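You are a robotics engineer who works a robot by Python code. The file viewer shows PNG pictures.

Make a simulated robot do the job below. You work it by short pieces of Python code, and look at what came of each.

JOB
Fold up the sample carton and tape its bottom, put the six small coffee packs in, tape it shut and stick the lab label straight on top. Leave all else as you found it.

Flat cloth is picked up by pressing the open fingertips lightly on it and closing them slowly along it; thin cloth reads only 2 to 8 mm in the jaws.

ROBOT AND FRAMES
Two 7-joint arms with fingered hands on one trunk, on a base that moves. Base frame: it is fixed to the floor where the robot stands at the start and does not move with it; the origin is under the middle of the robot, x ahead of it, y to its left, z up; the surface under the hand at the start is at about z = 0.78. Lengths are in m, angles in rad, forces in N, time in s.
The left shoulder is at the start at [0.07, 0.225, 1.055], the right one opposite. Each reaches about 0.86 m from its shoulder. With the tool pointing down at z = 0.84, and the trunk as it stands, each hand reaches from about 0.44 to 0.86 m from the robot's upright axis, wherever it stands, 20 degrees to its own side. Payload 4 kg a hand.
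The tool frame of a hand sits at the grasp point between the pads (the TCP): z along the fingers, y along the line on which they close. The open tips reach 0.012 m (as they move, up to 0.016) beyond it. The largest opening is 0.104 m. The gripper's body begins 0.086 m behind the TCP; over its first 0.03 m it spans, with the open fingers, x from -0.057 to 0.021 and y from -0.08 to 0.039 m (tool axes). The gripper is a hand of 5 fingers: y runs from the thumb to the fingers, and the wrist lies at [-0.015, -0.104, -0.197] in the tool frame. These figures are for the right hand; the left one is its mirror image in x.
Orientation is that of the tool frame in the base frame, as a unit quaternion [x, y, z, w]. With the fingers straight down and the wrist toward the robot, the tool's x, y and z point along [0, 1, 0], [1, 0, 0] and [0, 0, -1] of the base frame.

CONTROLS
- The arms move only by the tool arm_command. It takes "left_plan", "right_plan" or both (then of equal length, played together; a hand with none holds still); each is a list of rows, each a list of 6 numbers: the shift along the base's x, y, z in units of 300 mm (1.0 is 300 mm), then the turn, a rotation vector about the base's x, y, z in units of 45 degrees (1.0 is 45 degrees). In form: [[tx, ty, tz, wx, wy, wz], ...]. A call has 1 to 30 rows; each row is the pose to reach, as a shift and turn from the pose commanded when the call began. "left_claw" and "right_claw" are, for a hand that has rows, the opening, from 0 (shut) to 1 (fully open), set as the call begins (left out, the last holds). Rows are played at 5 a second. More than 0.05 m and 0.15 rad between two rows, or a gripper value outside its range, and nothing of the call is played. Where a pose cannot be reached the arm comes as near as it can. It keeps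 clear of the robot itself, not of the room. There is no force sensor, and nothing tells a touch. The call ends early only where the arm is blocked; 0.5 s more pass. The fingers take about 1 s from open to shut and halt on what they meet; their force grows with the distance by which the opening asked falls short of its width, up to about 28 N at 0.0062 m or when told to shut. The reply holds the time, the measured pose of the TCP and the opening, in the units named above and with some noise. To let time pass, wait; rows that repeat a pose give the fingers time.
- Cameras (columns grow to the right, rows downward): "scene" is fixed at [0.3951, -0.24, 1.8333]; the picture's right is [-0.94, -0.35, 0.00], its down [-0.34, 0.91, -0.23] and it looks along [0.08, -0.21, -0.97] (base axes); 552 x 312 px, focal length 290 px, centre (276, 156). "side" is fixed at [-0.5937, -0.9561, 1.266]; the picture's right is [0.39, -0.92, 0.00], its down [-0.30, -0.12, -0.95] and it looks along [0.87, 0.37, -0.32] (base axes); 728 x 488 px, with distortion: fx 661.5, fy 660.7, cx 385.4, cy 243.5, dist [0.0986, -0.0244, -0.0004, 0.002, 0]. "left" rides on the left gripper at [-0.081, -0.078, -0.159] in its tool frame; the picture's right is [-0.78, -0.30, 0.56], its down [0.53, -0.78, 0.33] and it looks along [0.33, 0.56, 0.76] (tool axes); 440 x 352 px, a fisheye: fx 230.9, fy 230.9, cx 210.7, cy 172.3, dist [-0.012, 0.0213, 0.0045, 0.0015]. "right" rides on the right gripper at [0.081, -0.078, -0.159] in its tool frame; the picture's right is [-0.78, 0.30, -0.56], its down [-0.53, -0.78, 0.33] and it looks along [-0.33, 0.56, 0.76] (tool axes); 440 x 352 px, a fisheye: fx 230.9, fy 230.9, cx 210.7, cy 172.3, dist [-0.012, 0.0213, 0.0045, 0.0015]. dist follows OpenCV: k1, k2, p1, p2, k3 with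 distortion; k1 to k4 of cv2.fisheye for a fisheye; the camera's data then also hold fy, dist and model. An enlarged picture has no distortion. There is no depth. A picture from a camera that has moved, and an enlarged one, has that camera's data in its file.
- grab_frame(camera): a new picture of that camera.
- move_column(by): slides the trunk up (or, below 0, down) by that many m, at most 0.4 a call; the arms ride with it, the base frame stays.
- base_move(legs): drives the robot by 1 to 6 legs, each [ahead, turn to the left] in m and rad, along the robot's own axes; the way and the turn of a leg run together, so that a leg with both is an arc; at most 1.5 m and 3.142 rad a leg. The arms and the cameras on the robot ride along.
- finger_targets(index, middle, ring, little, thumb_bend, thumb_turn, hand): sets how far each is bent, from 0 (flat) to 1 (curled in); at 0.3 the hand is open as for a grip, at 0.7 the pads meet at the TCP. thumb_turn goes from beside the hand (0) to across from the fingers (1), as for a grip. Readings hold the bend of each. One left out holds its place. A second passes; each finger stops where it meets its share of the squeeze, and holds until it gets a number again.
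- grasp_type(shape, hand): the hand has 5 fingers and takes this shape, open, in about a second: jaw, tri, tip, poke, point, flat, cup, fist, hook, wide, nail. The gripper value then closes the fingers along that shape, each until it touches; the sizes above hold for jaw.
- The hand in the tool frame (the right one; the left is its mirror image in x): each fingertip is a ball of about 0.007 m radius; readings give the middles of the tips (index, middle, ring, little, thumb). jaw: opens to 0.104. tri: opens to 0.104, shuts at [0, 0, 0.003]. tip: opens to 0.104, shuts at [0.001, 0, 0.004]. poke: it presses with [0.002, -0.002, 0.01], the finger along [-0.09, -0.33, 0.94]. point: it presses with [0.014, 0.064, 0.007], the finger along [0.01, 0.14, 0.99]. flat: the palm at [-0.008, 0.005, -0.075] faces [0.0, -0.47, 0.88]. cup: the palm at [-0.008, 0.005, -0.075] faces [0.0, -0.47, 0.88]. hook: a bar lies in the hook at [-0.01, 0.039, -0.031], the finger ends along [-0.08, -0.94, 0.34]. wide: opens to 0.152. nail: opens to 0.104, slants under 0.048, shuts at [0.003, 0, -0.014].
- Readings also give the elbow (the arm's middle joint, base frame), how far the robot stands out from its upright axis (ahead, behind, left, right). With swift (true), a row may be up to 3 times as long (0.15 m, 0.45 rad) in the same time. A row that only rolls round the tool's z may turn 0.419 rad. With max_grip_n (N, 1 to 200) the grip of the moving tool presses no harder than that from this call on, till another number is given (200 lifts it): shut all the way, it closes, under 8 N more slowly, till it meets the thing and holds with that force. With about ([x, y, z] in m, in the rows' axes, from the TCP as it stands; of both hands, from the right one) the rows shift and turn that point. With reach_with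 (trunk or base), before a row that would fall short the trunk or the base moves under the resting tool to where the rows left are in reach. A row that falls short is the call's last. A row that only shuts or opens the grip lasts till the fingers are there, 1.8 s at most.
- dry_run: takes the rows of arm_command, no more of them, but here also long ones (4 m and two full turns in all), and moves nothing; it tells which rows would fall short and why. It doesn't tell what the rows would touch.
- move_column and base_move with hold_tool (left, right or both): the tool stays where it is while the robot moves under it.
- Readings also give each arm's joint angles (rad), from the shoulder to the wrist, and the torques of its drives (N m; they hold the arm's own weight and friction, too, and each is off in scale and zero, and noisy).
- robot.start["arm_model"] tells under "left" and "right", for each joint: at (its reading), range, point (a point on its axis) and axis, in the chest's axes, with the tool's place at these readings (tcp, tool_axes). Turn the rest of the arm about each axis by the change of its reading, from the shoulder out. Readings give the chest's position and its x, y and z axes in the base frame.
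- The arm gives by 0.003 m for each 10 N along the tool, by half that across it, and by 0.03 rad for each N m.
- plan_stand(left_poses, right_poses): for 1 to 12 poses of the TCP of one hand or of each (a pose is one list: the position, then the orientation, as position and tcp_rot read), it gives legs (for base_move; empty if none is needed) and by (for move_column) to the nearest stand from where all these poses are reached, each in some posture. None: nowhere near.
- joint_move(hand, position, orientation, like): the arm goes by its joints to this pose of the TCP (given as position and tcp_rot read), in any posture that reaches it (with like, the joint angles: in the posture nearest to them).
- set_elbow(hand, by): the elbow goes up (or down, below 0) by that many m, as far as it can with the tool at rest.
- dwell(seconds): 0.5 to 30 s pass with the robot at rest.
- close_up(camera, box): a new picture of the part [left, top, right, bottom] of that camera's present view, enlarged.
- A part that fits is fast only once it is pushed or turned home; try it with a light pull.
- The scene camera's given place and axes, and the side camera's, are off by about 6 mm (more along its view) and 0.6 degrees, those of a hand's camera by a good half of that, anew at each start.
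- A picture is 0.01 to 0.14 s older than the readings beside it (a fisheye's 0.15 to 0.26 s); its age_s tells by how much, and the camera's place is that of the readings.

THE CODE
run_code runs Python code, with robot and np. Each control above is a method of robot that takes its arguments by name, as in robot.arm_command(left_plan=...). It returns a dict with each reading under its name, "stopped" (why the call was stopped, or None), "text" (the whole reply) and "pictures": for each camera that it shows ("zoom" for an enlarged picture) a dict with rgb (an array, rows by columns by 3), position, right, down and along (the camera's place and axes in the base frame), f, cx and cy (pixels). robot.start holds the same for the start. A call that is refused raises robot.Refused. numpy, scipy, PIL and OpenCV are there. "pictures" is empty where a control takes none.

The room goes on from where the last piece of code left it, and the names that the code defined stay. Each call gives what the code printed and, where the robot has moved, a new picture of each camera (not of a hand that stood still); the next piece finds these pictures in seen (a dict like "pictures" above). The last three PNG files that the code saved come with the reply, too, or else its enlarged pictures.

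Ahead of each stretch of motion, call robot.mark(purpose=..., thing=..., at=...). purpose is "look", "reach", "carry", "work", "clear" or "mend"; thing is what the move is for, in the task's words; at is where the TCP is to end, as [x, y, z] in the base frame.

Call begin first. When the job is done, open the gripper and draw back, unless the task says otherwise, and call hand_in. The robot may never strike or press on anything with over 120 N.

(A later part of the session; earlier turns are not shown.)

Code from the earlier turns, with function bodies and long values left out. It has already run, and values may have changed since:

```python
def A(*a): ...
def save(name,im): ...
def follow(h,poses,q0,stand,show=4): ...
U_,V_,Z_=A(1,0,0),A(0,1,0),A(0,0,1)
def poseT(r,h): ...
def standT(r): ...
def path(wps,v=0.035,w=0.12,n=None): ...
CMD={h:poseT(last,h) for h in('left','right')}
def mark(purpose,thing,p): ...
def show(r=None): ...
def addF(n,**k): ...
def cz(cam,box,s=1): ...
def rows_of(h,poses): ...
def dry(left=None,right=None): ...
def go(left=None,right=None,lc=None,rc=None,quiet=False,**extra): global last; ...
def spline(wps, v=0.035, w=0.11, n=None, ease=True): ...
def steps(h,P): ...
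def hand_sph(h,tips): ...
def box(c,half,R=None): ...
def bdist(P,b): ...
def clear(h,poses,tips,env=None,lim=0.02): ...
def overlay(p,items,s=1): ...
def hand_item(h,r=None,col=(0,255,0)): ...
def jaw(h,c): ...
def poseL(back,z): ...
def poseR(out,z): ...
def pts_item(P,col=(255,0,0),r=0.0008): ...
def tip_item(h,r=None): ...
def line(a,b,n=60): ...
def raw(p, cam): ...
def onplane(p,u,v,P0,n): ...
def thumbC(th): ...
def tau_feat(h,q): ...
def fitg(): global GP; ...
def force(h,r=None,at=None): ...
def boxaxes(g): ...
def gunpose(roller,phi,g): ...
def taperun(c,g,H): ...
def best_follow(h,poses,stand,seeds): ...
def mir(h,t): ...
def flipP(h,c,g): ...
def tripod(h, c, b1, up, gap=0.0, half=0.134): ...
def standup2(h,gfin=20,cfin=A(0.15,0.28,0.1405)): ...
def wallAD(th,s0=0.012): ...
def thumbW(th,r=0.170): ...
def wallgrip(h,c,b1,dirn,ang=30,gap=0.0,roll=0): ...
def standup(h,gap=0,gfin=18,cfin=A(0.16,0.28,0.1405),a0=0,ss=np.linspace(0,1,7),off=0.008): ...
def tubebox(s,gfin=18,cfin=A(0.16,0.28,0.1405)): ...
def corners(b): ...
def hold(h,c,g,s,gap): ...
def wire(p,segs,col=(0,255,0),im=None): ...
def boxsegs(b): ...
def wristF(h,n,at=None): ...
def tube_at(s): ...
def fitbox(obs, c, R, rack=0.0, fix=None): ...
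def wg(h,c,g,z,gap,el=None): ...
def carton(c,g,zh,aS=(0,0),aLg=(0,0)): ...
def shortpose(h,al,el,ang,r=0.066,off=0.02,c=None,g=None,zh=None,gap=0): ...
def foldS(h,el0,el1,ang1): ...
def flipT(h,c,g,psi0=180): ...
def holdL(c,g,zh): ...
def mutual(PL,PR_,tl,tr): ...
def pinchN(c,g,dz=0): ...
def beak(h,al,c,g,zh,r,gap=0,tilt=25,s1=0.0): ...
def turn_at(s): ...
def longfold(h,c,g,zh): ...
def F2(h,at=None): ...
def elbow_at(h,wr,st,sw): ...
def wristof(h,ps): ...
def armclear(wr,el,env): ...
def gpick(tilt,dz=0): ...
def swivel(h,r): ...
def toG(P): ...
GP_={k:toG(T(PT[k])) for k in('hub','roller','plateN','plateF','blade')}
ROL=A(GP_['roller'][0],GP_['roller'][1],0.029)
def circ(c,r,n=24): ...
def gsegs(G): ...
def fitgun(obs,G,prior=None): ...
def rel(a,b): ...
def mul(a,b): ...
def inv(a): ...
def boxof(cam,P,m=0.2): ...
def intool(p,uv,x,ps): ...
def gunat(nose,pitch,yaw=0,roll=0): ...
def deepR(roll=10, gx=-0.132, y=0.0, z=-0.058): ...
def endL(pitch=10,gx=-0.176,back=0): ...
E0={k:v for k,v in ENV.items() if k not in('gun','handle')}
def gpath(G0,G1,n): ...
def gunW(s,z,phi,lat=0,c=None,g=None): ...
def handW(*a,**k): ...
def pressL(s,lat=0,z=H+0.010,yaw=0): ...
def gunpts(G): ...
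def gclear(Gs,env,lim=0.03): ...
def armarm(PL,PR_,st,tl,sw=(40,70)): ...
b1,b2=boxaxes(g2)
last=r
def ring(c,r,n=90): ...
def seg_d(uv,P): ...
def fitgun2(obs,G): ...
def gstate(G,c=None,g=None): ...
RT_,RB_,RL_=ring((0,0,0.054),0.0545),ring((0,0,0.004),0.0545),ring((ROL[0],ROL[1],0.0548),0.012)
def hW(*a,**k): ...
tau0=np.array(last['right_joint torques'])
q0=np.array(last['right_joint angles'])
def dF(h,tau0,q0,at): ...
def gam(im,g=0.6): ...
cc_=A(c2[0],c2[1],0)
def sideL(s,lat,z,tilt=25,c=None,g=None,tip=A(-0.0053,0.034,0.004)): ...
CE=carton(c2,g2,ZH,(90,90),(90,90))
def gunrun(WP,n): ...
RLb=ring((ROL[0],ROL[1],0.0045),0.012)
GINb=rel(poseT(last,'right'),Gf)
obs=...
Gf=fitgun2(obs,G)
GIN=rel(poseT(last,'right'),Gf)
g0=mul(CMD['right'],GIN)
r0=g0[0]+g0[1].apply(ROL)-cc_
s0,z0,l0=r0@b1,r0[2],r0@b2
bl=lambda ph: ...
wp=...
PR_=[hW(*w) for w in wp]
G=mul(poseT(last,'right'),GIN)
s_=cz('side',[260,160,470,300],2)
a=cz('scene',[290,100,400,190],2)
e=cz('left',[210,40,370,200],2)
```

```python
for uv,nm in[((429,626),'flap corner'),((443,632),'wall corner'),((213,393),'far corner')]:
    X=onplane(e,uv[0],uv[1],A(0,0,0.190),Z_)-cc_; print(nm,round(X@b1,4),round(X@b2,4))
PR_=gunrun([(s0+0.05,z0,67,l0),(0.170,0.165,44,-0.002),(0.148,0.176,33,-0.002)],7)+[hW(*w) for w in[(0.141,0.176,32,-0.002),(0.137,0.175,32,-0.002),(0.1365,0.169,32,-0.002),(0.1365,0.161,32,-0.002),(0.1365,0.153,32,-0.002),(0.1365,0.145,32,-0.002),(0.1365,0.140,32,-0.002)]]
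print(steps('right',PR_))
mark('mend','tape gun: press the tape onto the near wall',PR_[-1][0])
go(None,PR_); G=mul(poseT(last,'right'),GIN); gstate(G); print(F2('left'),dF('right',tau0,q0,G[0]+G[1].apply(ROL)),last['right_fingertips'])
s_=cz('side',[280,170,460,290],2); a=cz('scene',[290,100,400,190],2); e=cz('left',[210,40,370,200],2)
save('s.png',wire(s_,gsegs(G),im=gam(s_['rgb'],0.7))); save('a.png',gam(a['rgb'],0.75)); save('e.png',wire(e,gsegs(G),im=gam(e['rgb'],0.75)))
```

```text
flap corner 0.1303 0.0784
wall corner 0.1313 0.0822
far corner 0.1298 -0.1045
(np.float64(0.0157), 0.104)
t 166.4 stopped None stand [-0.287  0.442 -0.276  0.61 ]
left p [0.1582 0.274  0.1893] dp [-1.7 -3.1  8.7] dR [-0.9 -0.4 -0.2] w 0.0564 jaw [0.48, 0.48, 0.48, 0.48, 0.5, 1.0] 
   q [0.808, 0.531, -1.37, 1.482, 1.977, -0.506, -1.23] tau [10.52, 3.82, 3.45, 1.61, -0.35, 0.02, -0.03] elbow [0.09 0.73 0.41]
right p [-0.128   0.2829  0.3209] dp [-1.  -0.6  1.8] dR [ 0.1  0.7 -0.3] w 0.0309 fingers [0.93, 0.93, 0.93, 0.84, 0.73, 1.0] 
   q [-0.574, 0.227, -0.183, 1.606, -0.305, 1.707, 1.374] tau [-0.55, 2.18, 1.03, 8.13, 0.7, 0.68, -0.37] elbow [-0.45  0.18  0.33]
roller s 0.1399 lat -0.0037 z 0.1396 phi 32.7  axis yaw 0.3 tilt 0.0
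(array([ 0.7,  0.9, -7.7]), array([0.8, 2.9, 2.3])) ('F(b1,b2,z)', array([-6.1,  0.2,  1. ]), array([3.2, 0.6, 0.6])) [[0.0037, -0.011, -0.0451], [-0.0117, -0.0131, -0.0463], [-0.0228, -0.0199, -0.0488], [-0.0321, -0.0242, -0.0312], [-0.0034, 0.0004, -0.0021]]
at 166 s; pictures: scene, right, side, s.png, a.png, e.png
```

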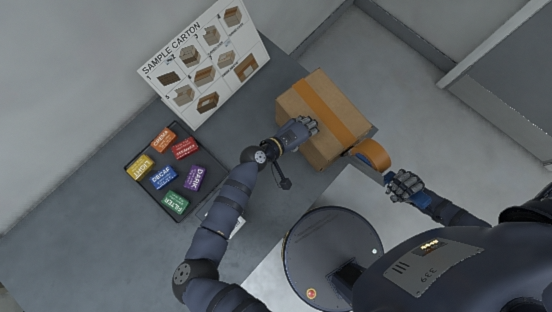

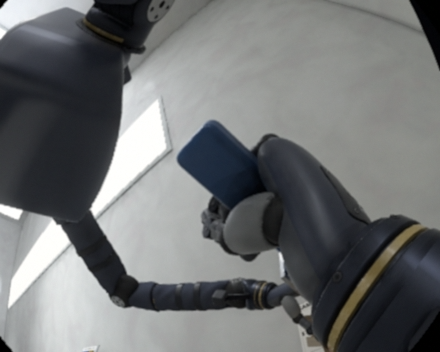

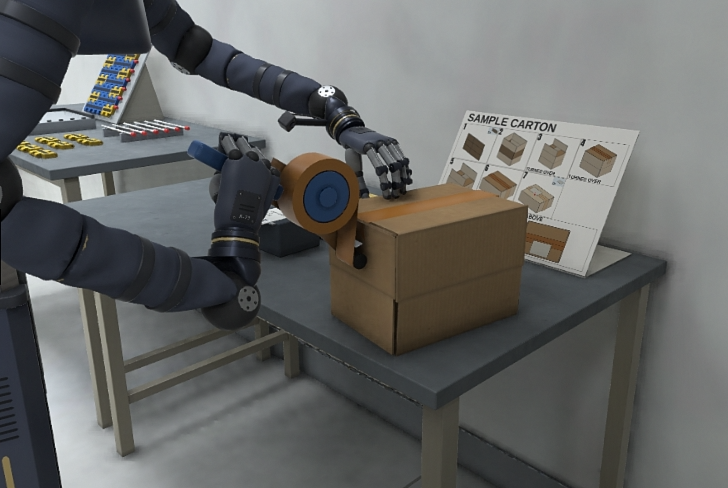

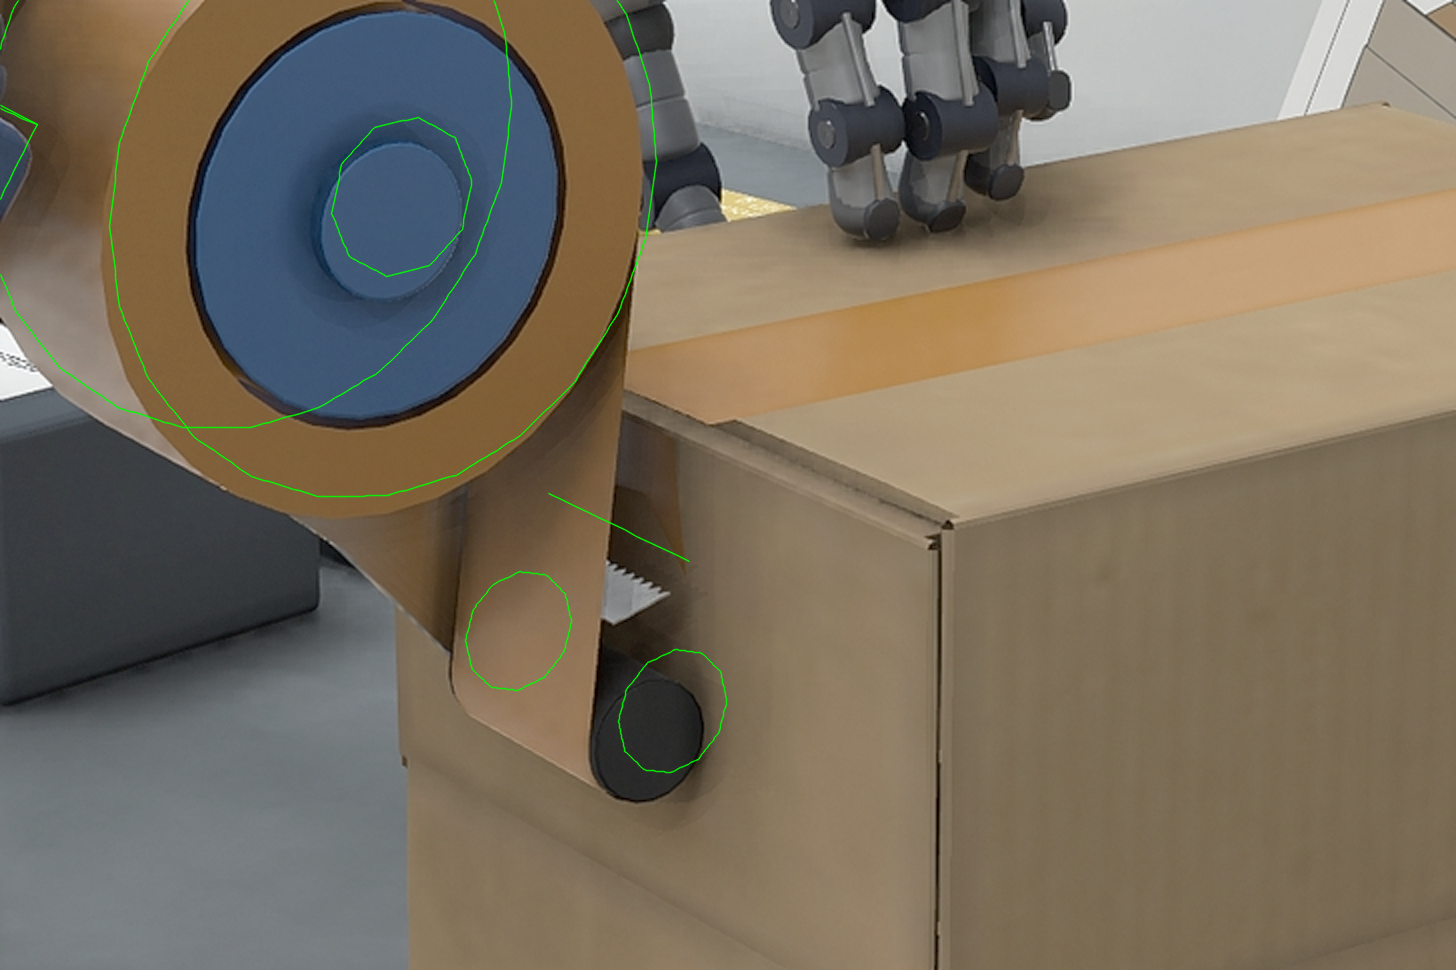

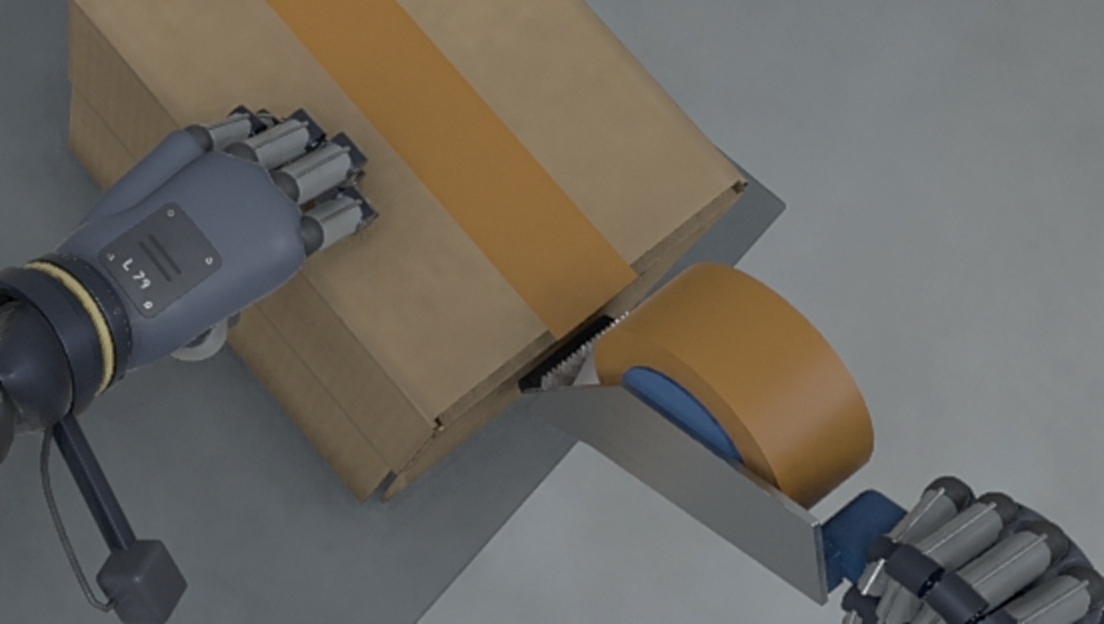

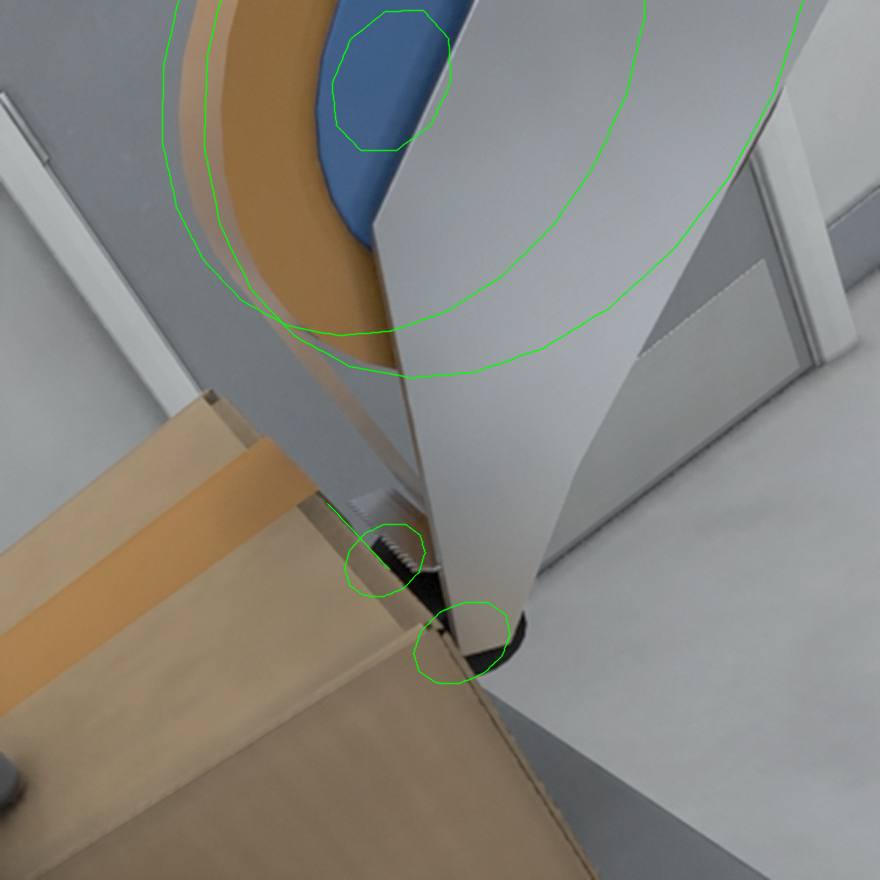

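```python
s2=cz('side',[325,205,415,285],2); save('s2.png',gam(s2['rgb'],0.55))
for ph in(25,18,10,0):
    print(ph); dry(None,path([CMD['right'],hW(0.1365,0.165,ph,-0.002)]))
print(last['text'][-900:])
```

```text
25
every row is in reach
right fingertips at the last pose, as now bent (base frame): [[0.096, -0.422, 1.074], [0.109, -0.429, 1.069], [0.117, -0.434, 1.059], [0.135, -0.424, 1.061], [0.127, -0.402, 1.102]]
18
every row is in reach
right fingertips at the last pose, as now bent (base frame): [[0.084, -0.414, 1.048], [0.098, -0.422, 1.044], [0.107, -0.427, 1.035], [0.124, -0.417, 1.039], [0.112, -0.392, 1.077]]
10
right hand would fall short: row 4 (row 4: joint 6 at its end (1 is at the shoulder); short by 0.008 m and 0.052 rad; the last pose is in reach with the trunk moved by -0.05 m; with reach_with the robot looks for a place from which the rows are in reach)
right fingertips at the last pose, as now bent (base frame): [[0.074, -0.408, 1.016], [0.088, -0.416, 1.014], [0.098, -0.422, 1.007], [0.115, -0.412, 1.012], [0.099, -0.384, 1.047]]
0
right hand would fall short: row 3, 4, 5 (row 3: joint 6 at its end (1 is at the shoulder); short by 0.007 m and 0.035 rad; the last pose is in reach with the trunk moved by -0.1 m; with reach_with the robot looks for a place from which the rows are in reach)
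right fingertips at the last pose, as now bent (base frame): [[0.067, -0.404, 0.974], [0.081, -0.412, 0.976], [0.092, -0.418, 0.97], [0.108, -0.407, 0.977], [0.087, -0.377, 1.006]]
35, 0.02, -0.03]
left_elbow: [0.5133, -0.0807, 1.1898]
right_position: [0.1434, -0.4083, 1.1009]
right_tcp_rot: [0.295, 0.45, 0.829, 0.15]
right_grip_width: 0.0309
right_shape: fingers
right_bend: [0.93, 0.93, 0.93, 0.84, 0.73, 1.0]
right_fingertips: [[0.0037, -0.011, -0.0451], [-0.0117, -0.0131, -0.0463], [-0.0228, -0.0199, -0.0488], [-0.0321, -0.0242, -0.0312], [-0.0034, 0.0004, -0.0021]]
right_joint angles: [-0.574, 0.227, -0.183, 1.606, -0.305, 1.707, 1.374]
right_joint torques: [-0.55, 2.18, 1.03, 8.13, 0.7, 0.68, -0.37]
right_elbow: [-0.193, -0.3812, 1.1096]
right joints allow a turn about the tool's z of: [2.443, -4.363]
trunk travel left (down, up): [-0.886, 0.054]
robot x, y, heading: [0.0562, -0.2025, -0.662]
stands out: [0.532, 0.27, 0.449, 0.358]
chest position: [0.057, -0.2005, 1.3899]
chest axes: [[0.7868, -0.6173, 0.0009], [0.6173, 0.7868, -0.0002], [-0.0006, 0.0007, 1.0]]
at 166 s; pictures: scene, side, s2.png
```

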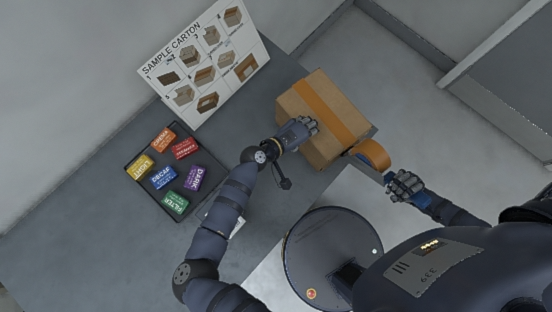

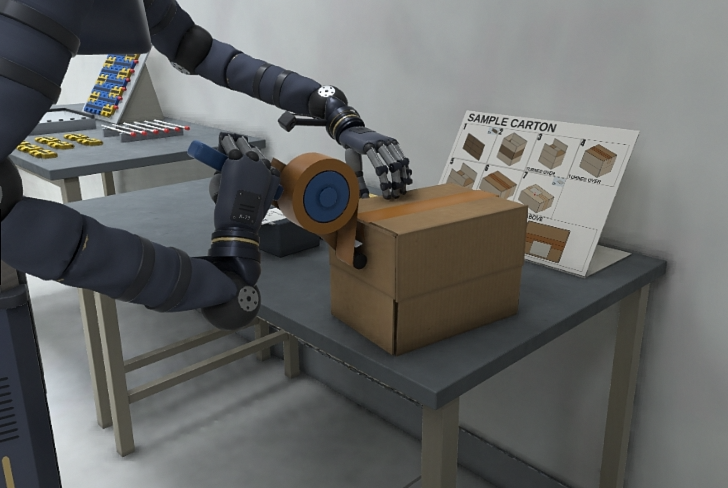

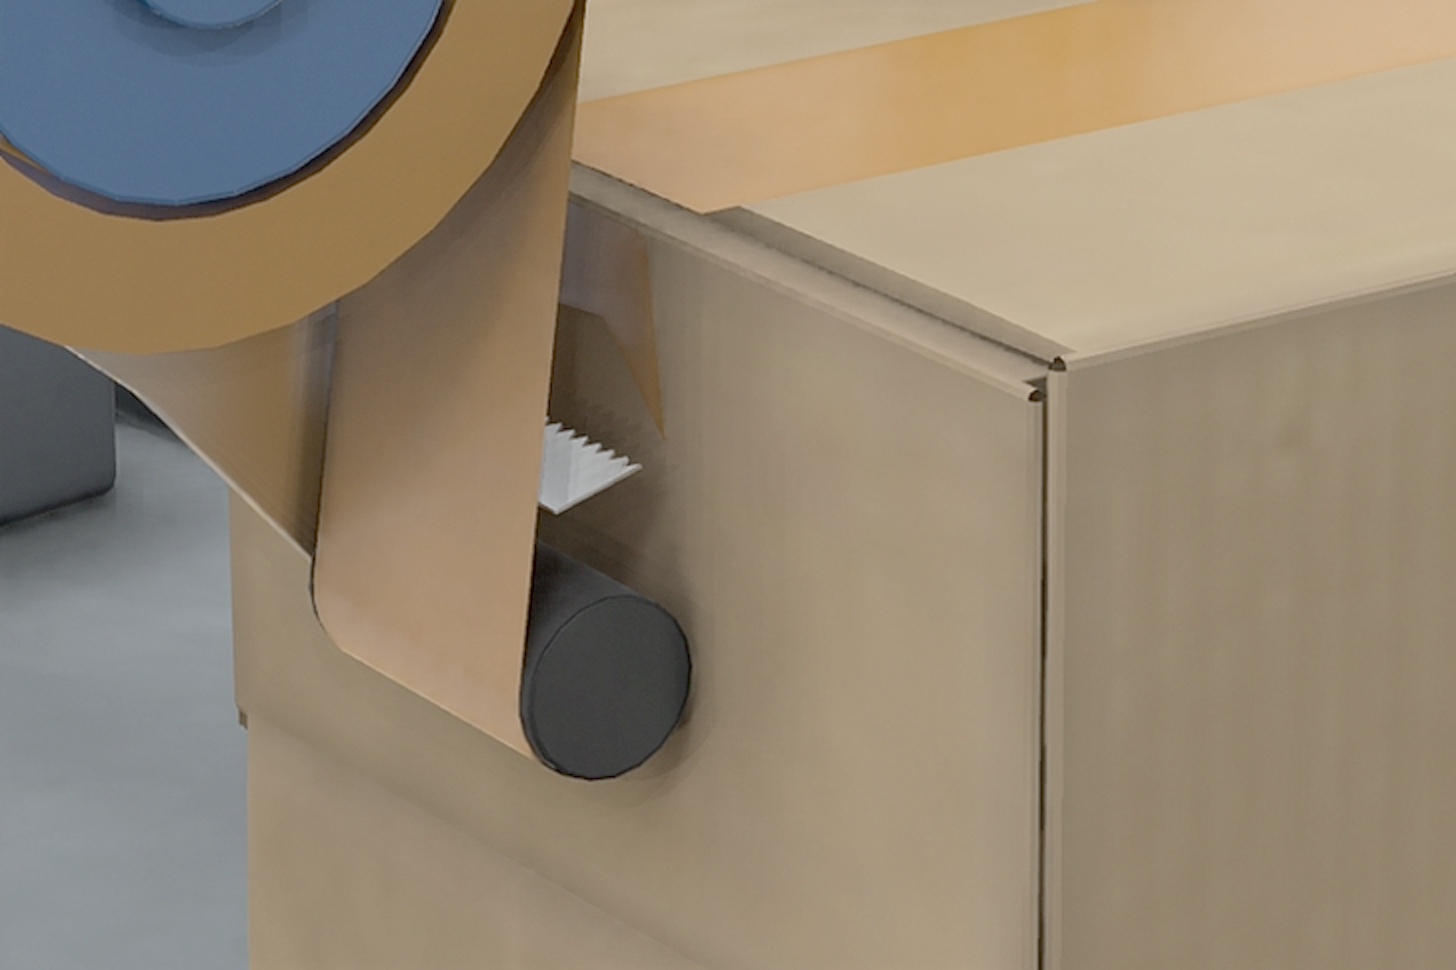

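```python
obs=[(s_,(650,740),GP_['roller']),(s_,(668,594),GP_['blade']),(s_,(102,260),RT_),(s_,(350,517),RT_),(s_,(640,170),RT_),(a,(827,601),GP_['plateN']),(a,(820,525),GP_['plateF']),(a,(873,440),RT_),(a,(712,263),RT_),(e,(526,622),RLb)]
Gf=fitgun2(obs,G); gstate(Gf)
for uv in[(373,225),(462,656),(515,645),(578,460),(800,55),(470,0)]:
    X=onplane(e,uv[0],uv[1],Gf[0],Gf[1].apply([0,0,1])); print(uv,Gf[1].inv().apply(X-Gf[0]).round(4))
for ph,z in[(60,0.14),(70,0.145),(70,0.155),(80,0.15),(80,0.16),(90,0.16)]:
    g=gunW(0.1335-bl(ph),z,ph); q=g[1].inv().apply(cc_+b1*0.131+Z_*0.1936-g[0]); print(ph,z,'edge in gun',q.round(4),'roll gap',round(float(gunpts(g)[:16,2].min()-0.1936),4))
```

```text
shift mm [-1.4 -0.4 -2.4] rot deg [0.4 0.9 0.9] res mm [ 0.1 -0.3 -0.1 -1.1  0.1  1.   0.6 -0.1  0.1 -1.6 -0.3 -0.7 -0.1 -0.9]
roller s 0.1437 lat -0.0010 z 0.1344 phi 33.7  axis yaw -0.6 tilt -0.3
(373, 225) [ 0.0288  0.0171 -0.    ]
(462, 656) [ 0.1076 -0.0523  0.    ]
(515, 645) [ 0.1012 -0.0637  0.    ]
(578, 460) [ 0.0568 -0.0504  0.    ]
(800, 55) [-0.0177 -0.0444 -0.    ]
(470, 0) [-0.0069  0.0179  0.    ]
60 0.14 edge in gun [ 0.0686 -0.0161  0.029 ] roll gap 0.0134
70 0.145 edge in gun [ 0.0675 -0.0213  0.029 ] roll gap 0.0163
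70 0.155 edge in gun [ 0.0769 -0.0247  0.029 ] roll gap 0.0263
80 0.15 edge in gun [ 0.0669 -0.0263  0.029 ] roll gap 0.0168
80 0.16 edge in gun [ 0.0767 -0.028   0.029 ] roll gap 0.0268
90 0.16 edge in gun [ 0.0717 -0.0311  0.029 ] roll gap 0.0172
at 166 s; pictures: none, as the robot has not moved
```

```python
wp=[(0.138,0.141,38),(0.139,0.143,44),(0.1385,0.145,50),(0.140,0.147,56),(0.1425,0.148,61),(0.1435,0.149,65),(0.1435,0.147,66),(0.1435,0.141,64),(0.143,0.135,62),(0.143,0.132,61)]
PR_=[hW(*w,-0.002) for w in wp]; print(steps('right',PR_))
mark('work','tape gun: press the blade on the tape to cut it',PR_[-1][0])
go(None,PR_); G=mul(poseT(last,'right'),GIN); gstate(G); print(F2('left'),dF('right',tau0,q0,G[0]+G[1].apply(ROL)),last['right_fingertips'])
s2=cz('side',[315,200,425,290],2); e=cz('left',[210,40,370,200],2)
save('s2.png',gam(s2['rgb'],0.55)); save('e.png',wire(e,gsegs(G),im=gam(e['rgb'],0.75)))
```

```text
(np.float64(0.0277), 0.105)
t 168.9 stopped None stand [-0.288  0.444 -0.276  0.611]
left p [0.1564 0.2748 0.1883] dp [-3.5 -2.3  7.7] dR [-0.9 -0.4 -0.2] w 0.0564 jaw [0.48, 0.48, 0.48, 0.48, 0.5, 1.0] 
   q [0.806, 0.529, -1.372, 1.478, 1.976, -0.504, -1.23] tau [10.47, 3.22, 2.75, 2.58, -0.21, -0.19, 0.06] elbow [0.09 0.73 0.41]
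right p [-0.03    0.2669  0.3798] dp [-4.  -0.1  5.9] dR [-0.8  0.6 -0.6] w 0.0309 fingers [0.93, 0.93, 0.93, 0.84, 0.74, 1.0] 
   q [-0.651, 0.312, -0.171, 2.018, -0.25, 0.932, 1.648] tau [-0.7, 2.98, 2.54, 3.79, -0.17, -0.66, -0.68] elbow [-0.48  0.16  0.35]
roller s 0.1492 lat -0.0072 z 0.1384 phi 61.4  axis yaw 0.6 tilt 0.9
(array([-0.9,  0.1, -7.6]), array([0.8, 2.9, 2.3])) ('F(b1,b2,z)', array([-20.4,   2.2, -17.5]), array([5.5, 1. , 3.1])) [[0.0037, -0.011, -0.0451], [-0.0117, -0.0131, -0.0463], [-0.0228, -0.0199, -0.0488], [-0.0308, -0.0244, -0.031], [-0.0034, 0.0004, -0.0021]]
at 169 s; pictures: scene, right, side, s2.png, e.png
```

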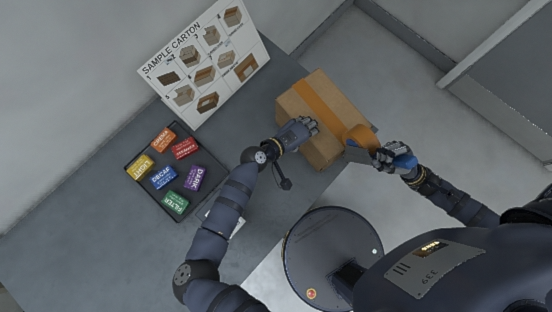

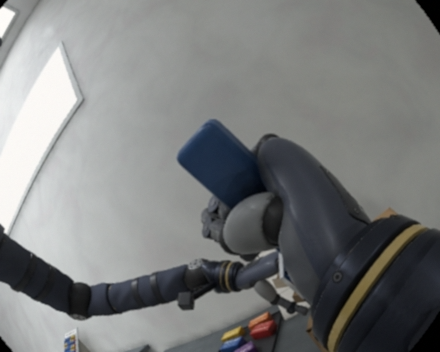

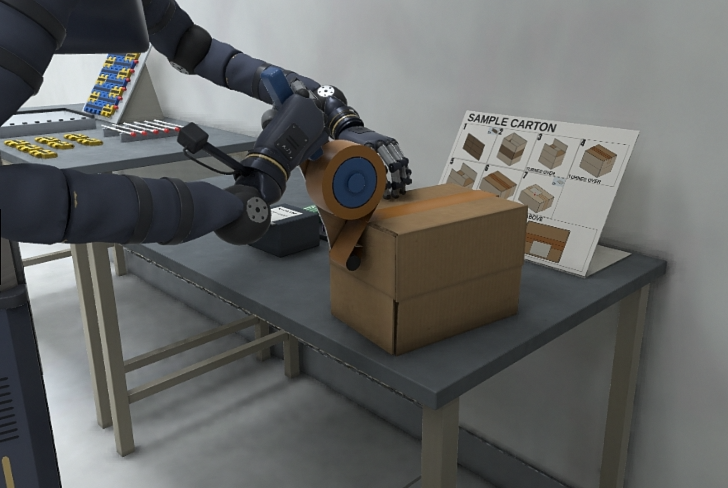

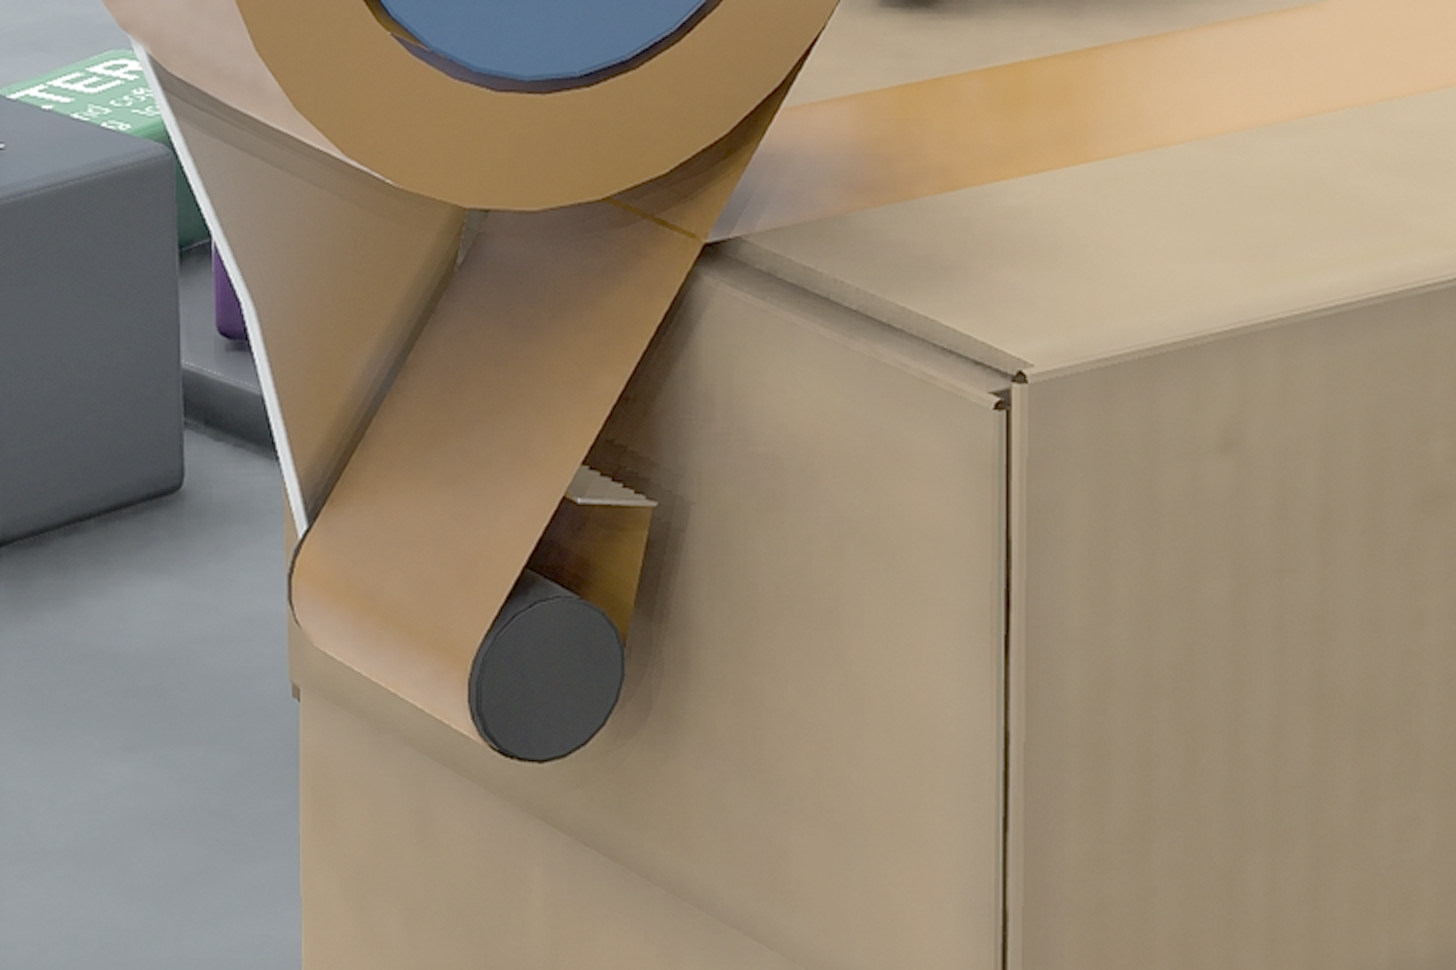

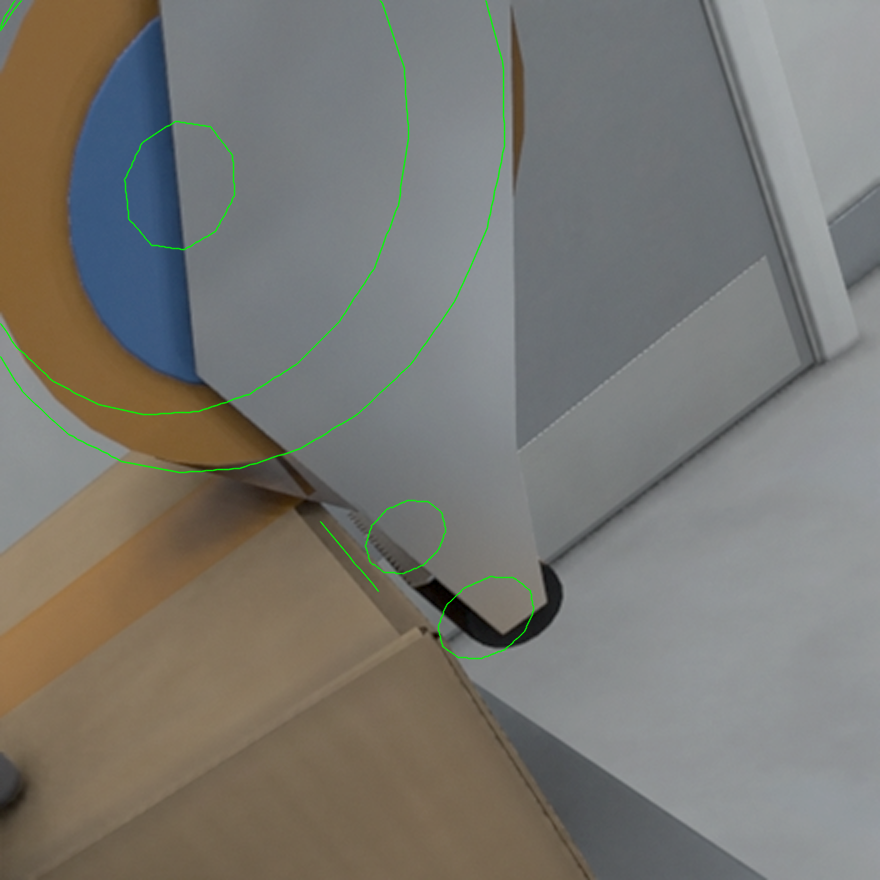

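```python
g0=mul(CMD['right'],GIN)
PR_=spline([CMD['right'],hW(0.160,0.150,55,-0.002),hW(0.168,0.195,38,-0.002),hW(0.150,0.228,26,-0.002),hW(0.125,0.230,24,-0.002)],n=11)
print(steps('right',PR_)); gclear([mul(p,GIN) for p in PR_[1:]],CE,lim=0.02)
mark('mend','tape gun: back over the near edge to lay the missing tail',PR_[-1][0])
go(None,PR_,quiet=True)
r=robot.move_column(by=-0.12,hold_tool='both'); last=r; show()
G=mul(poseT(last,'right'),GIN); gstate(G); print(F2('left'))
s_=cz('side',[270,140,480,280],2); a=cz('scene',[300,90,410,190],2); e=cz('left',[190,10,370,190],2)
save('s.png',wire(s_,gsegs(G),im=gam(s_['rgb'],0.7))); save('a.png',wire(a,gsegs(G),im=gam(a['rgb'],0.75))); save('e.png',wire(e,gsegs(G),im=gam(e['rgb'],0.75)))
```

```text
(np.float64(0.0207), 0.079)
gun clearance {'wallL': (0.0086, 0)}
t 174.0 stopped None stand [-0.287  0.442 -0.276  0.492]
left p [0.157  0.273  0.1876] dp [-2.9 -4.1  7. ] dR [-0.9 -0.3 -0.3] w 0.0564 jaw [0.48, 0.48, 0.48, 0.48, 0.5, 1.0] 
   q [1.098, 0.641, -1.487, 1.749, 1.874, -0.471, -0.824] tau [11.38, 3.5, 4.28, 1.2, -0.17, -0.02, -0.16] elbow [0.13 0.75 0.37]
right p [-0.1392  0.2839  0.3846] dp [-0.6 -1.5  1.7] dR [-0.2  0.5 -0.2] w 0.0308 fingers [0.93, 0.93, 0.93, 0.84, 0.74, 1.0] 
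   q [-0.737, 0.293, -0.094, 2.271, -0.274, 1.365, 1.48] tau [-1.71, 1.35, 0.54, 8.63, 0.62, 0.69, -0.29] elbow [-0.5   0.17  0.24]
roller s 0.1269 lat -0.0048 z 0.2302 phi 24.5  axis yaw 0.2 tilt 0.3
(array([ 0.8,  0.3, -7. ]), array([0.8, 3. , 2.4]))
at 174 s; pictures: scene, right, side, s.png, a.png, e.png
```

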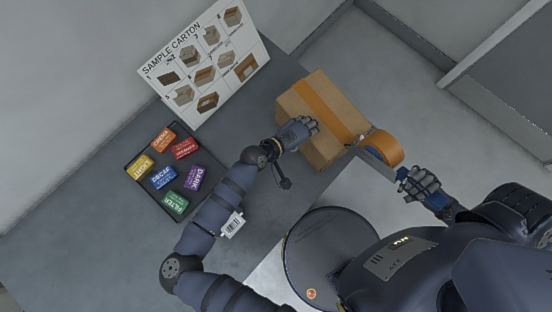

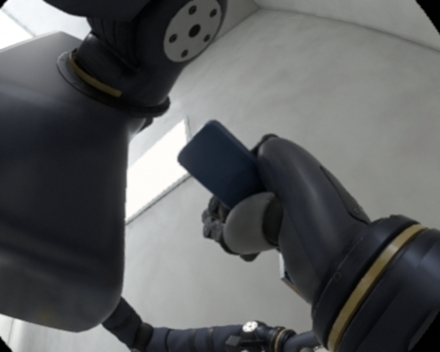

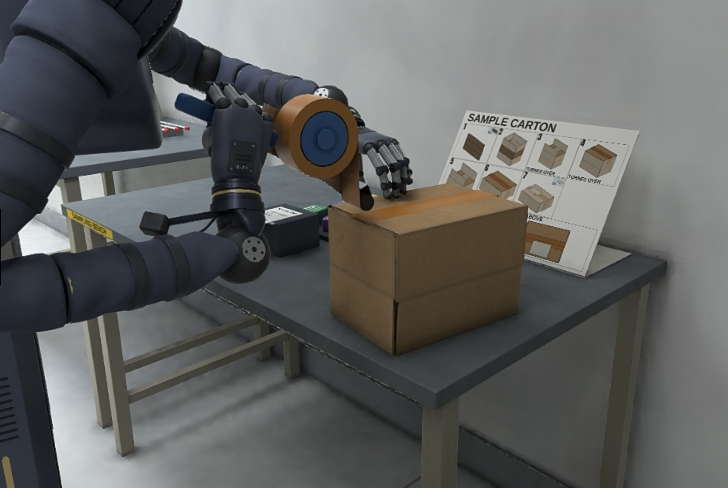

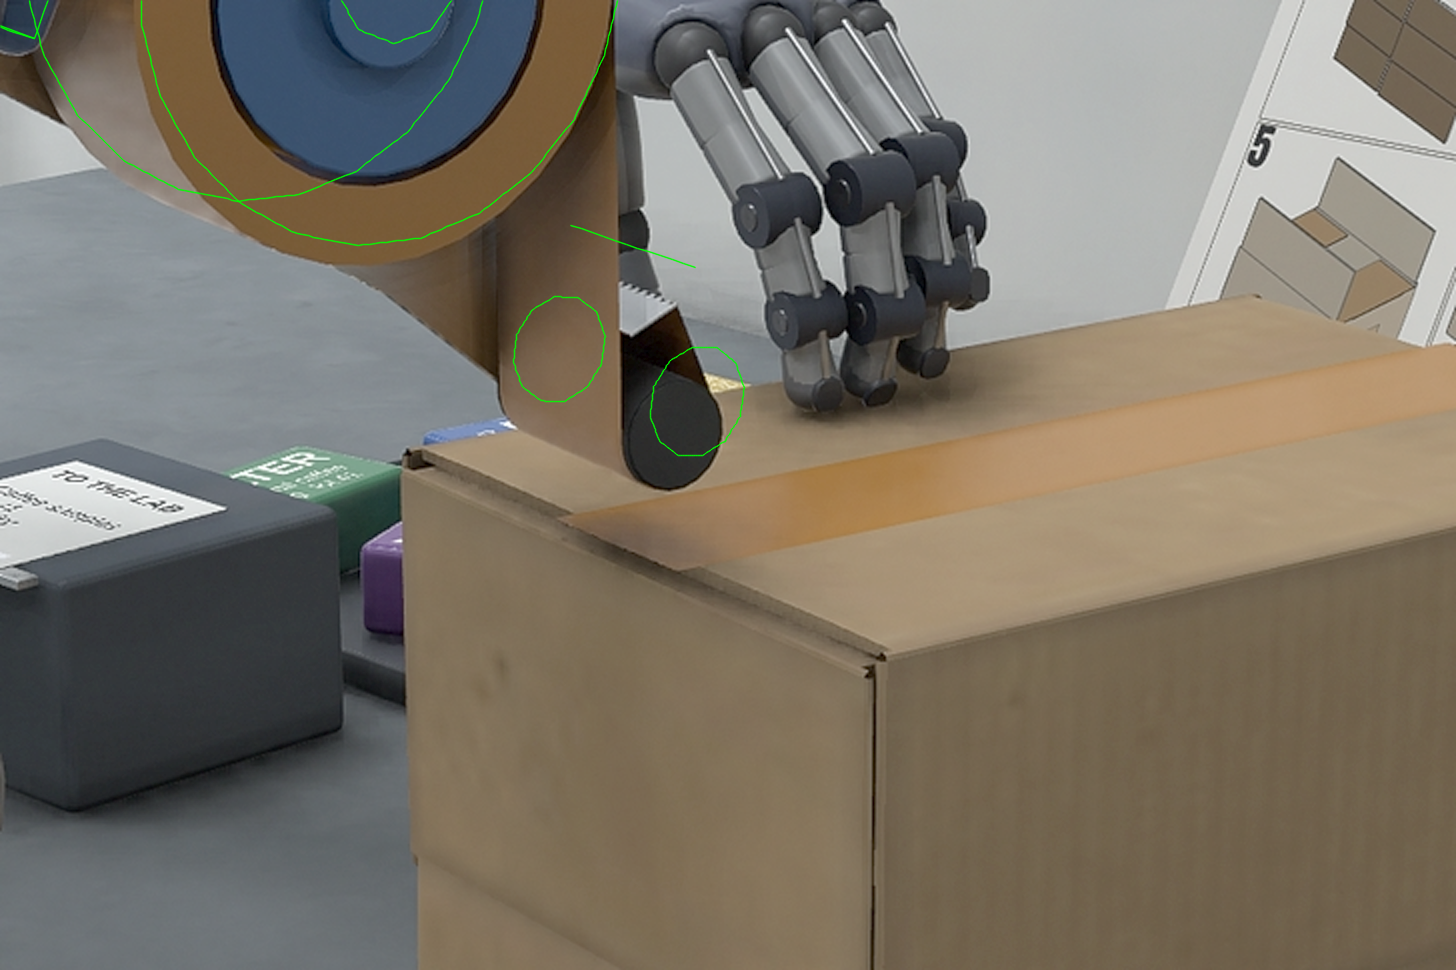

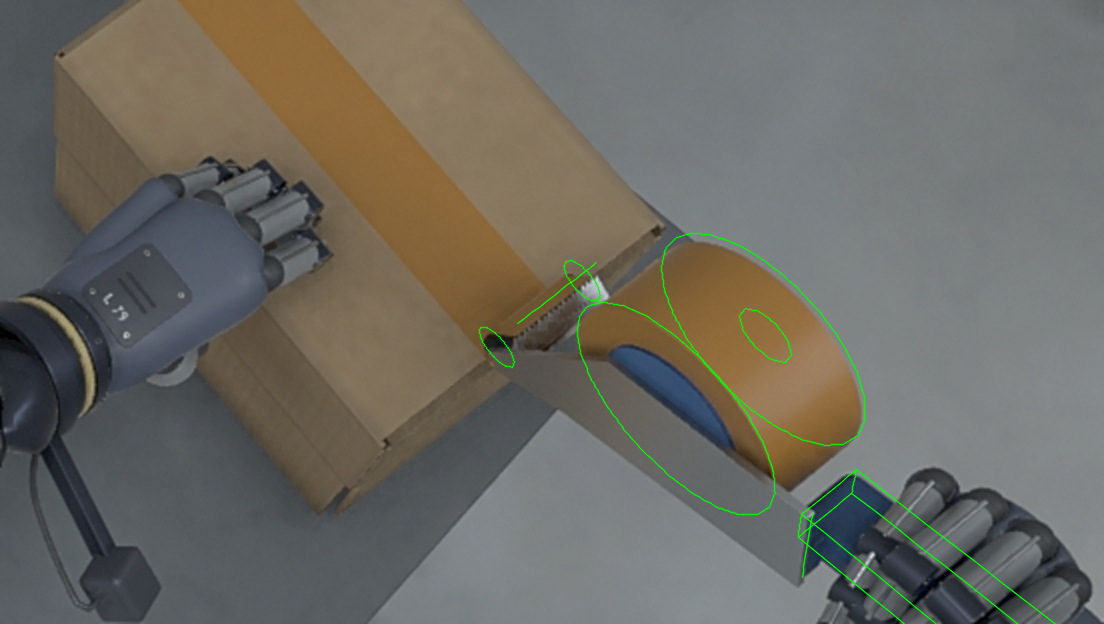

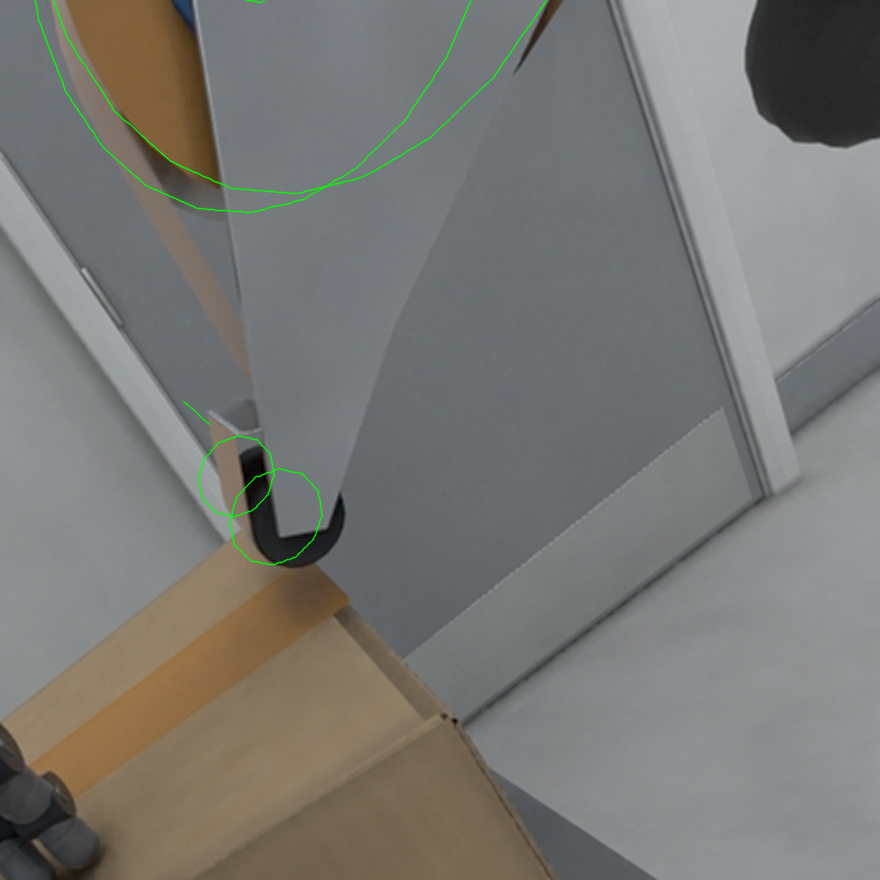

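```python
obs=[(s_,(675,435),GP_['roller']),(s_,(678,305),GP_['blade']),(s_,(136,20),RT_),(s_,(360,264),RT_),(s_,(616,5),RT_),(a,(802,585),GP_['plateN']),(a,(810,515),GP_['plateF']),(a,(861,410),RT_),(a,(700,242),RT_),(e,(297,519),A(ROL[0],ROL[1],0.0045))]
Gf=fitgun2(obs,G); gstate(Gf); GIN=rel(poseT(last,'right'),Gf); gstate(mul(CMD['right'],GIN))
for uv in[(881,657),(408,453),(868,671)]:
    X=onplane(s_,uv[0],uv[1],A(0,0,0.1905),Z_)-cc_; print('side',round(X@b1,4),round(X@b2,4))
for uv in[(386,444),(657,229),(60,54)]:
    X=onplane(a,uv[0],uv[1],A(0,0,0.1905),Z_)-cc_; print('scene',round(X@b1,4),round(X@b2,4))
wp=[(0.116,0.213,22),(0.108,0.203,19),(0.108,0.196,17),(0.116,0.195,14),(0.124,0.195,11),(0.131,0.194,8),(0.135,0.190,6),(0.1365,0.184,5),(0.1365,0.176,5),(0.1365,0.168,5),(0.1365,0.160,5),(0.1365,0.152,5),(0.1365,0.146,5)]
PR_=[hW(*w,-0.004) for w in wp]; print(steps('right',PR_)); dry(None,PR_); follow('right',PR_,np.array(last['right_joint angles']),standT(last),show=3); clear('right',PR_,last['right_fingertips'],{**CE,**E0})
```

```text
shift mm [-0.2  1.1  0.1] rot deg [ 0.6  1.9 -0.1] res mm [ 0.2 -0.2 -0.1 -1.1  0.7  0.4 -0.4 -0.1 -1.1 -0.3  0.1 -0.7 -0.9  1.3  1.2]
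roller s 0.1316 lat -0.0034 z 0.2238 phi 26.4  axis yaw 0.2 tilt 0.0
roller s 0.1297 lat -0.0007 z 0.2236 phi 25.9  axis yaw 0.1 tilt -0.3
side 0.125 -0.0926
side 0.126 0.0907
side 0.1324 -0.0982
scene 0.1283 0.0836
scene 0.1269 -0.0956
scene -0.1317 0.0838
(np.float64(0.0249), 0.069)
every row is in reach
right fingertips at the last pose, as now bent (base frame): [[0.07, -0.408, 0.975], [0.083, -0.417, 0.976], [0.094, -0.423, 0.97], [0.11, -0.412, 0.976], [0.091, -0.382, 1.007]]
right 0 err 0.0000 [-0.65  0.31 -0.13  2.16 -0.26  1.46  1.41] mrg 0.36 elbow [-0.48  0.16  0.23] wrist [-0.17  0.16  0.18]
right 3 err 0.0000 [-0.57  0.38 -0.24  1.97 -0.25  1.67  1.22] mrg 0.33 elbow [-0.46  0.13  0.22] wrist [-0.16  0.16  0.13]
right 6 err 0.0000 [-0.52  0.49 -0.38  1.86 -0.27  1.85  0.97] mrg 0.16 elbow [-0.45  0.1   0.23] wrist [-0.17  0.16  0.09]
right 9 err 0.0000 [-0.42  0.57 -0.54  1.75 -0.24  1.89  0.8 ] mrg 0.12 elbow [-0.42  0.07  0.23] wrist [-0.17  0.16  0.07]
right 12 err 0.0000 [-0.32  0.63 -0.7   1.66 -0.21  1.92  0.68] mrg 0.09 elbow [-0.4   0.05  0.23] wrist [-0.17  0.16  0.05]
right clearance {}
at 174 s; pictures: scene, side
```

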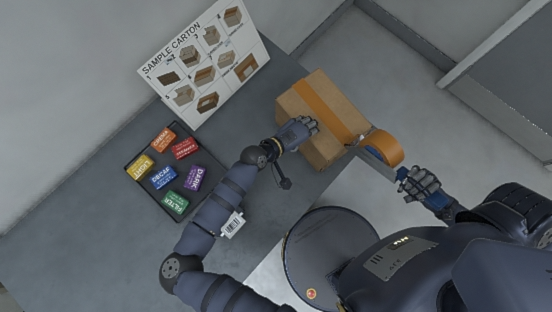

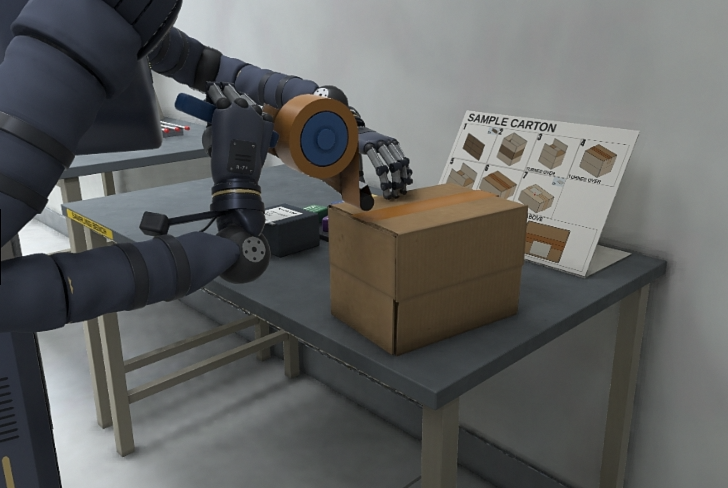

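```python
tau1=np.array(last['right_joint torques']); q1=np.array(last['right_joint angles'])
wp=[(0.116,0.213,23),(0.107,0.203,20),(0.107,0.196,18),(0.115,0.195,15),(0.123,0.195,12),(0.130,0.194,9),(0.134,0.189,7),(0.135,0.183,6),(0.135,0.175,6),(0.135,0.167,6),(0.135,0.159,6),(0.135,0.151,6),(0.135,0.146,6)]
PR_=[hW(*w,-0.004) for w in wp]
mark('mend','tape gun: lay the tail over the near edge and down the wall',PR_[-1][0])
go(None,PR_); G=mul(poseT(last,'right'),GIN); gstate(G); print(F2('left'),dF('right',tau1,q1,G[0]+G[1].apply(ROL)),last['right_fingertips'])
s2=cz('side',[305,195,425,295],2); e=cz('left',[210,40,370,200],2); a=cz('scene',[300,100,400,190],2)
save('s2.png',wire(s2,gsegs(G),im=gam(s2['rgb'],0.55))); save('e.png',wire(e,gsegs(G),im=gam(e['rgb'],0.75))); save('a.png',gam(a['rgb'],0.75))
```

```text
t 177.1 stopped None stand [-0.287  0.443 -0.276  0.491]
left p [0.1581 0.2737 0.1899] dp [-1.8 -3.5  9.3] dR [-0.9 -0.3  0. ] w 0.0564 jaw [0.48, 0.48, 0.48, 0.48, 0.5, 1.0] 
   q [1.105, 0.642, -1.492, 1.751, 1.868, -0.468, -0.81] tau [11.82, 3.01, 4.27, 2.81, 0.11, -0.47, -0.01] elbow [0.13 0.75 0.37]
right p [-0.1919  0.2903  0.2315] dp [-5.5  0.   2.2] dR [-1.4 -4.  -0.8] w 0.031 fingers [0.93, 0.93, 0.92, 0.82, 0.73, 1.0] 
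   q [-0.503, 0.318, -0.246, 1.7, -0.396, 2.033, 1.051] tau [-0.73, 2.38, 1.52, 1.31, 0.74, -1.95, 1.21] elbow [-0.44  0.15  0.2 ]
roller s 0.1357 lat -0.0090 z 0.1665 phi 1.8  axis yaw 0.8 tilt 0.7
(array([-2. ,  2.4, -5.3]), array([0.8, 3. , 2.4])) ('F(b1,b2,z)', array([ -2.6,   0.4, -12.3]), array([2.4, 0.6, 1.2])) [[0.0044, -0.0113, -0.046], [-0.0117, -0.0123, -0.0455], [-0.0228, -0.0194, -0.0485], [-0.0306, -0.0193, -0.0277], [-0.0034, 0.0004, -0.0021]]
at 177 s; pictures: scene, right, side, s2.png, e.png, a.png
```

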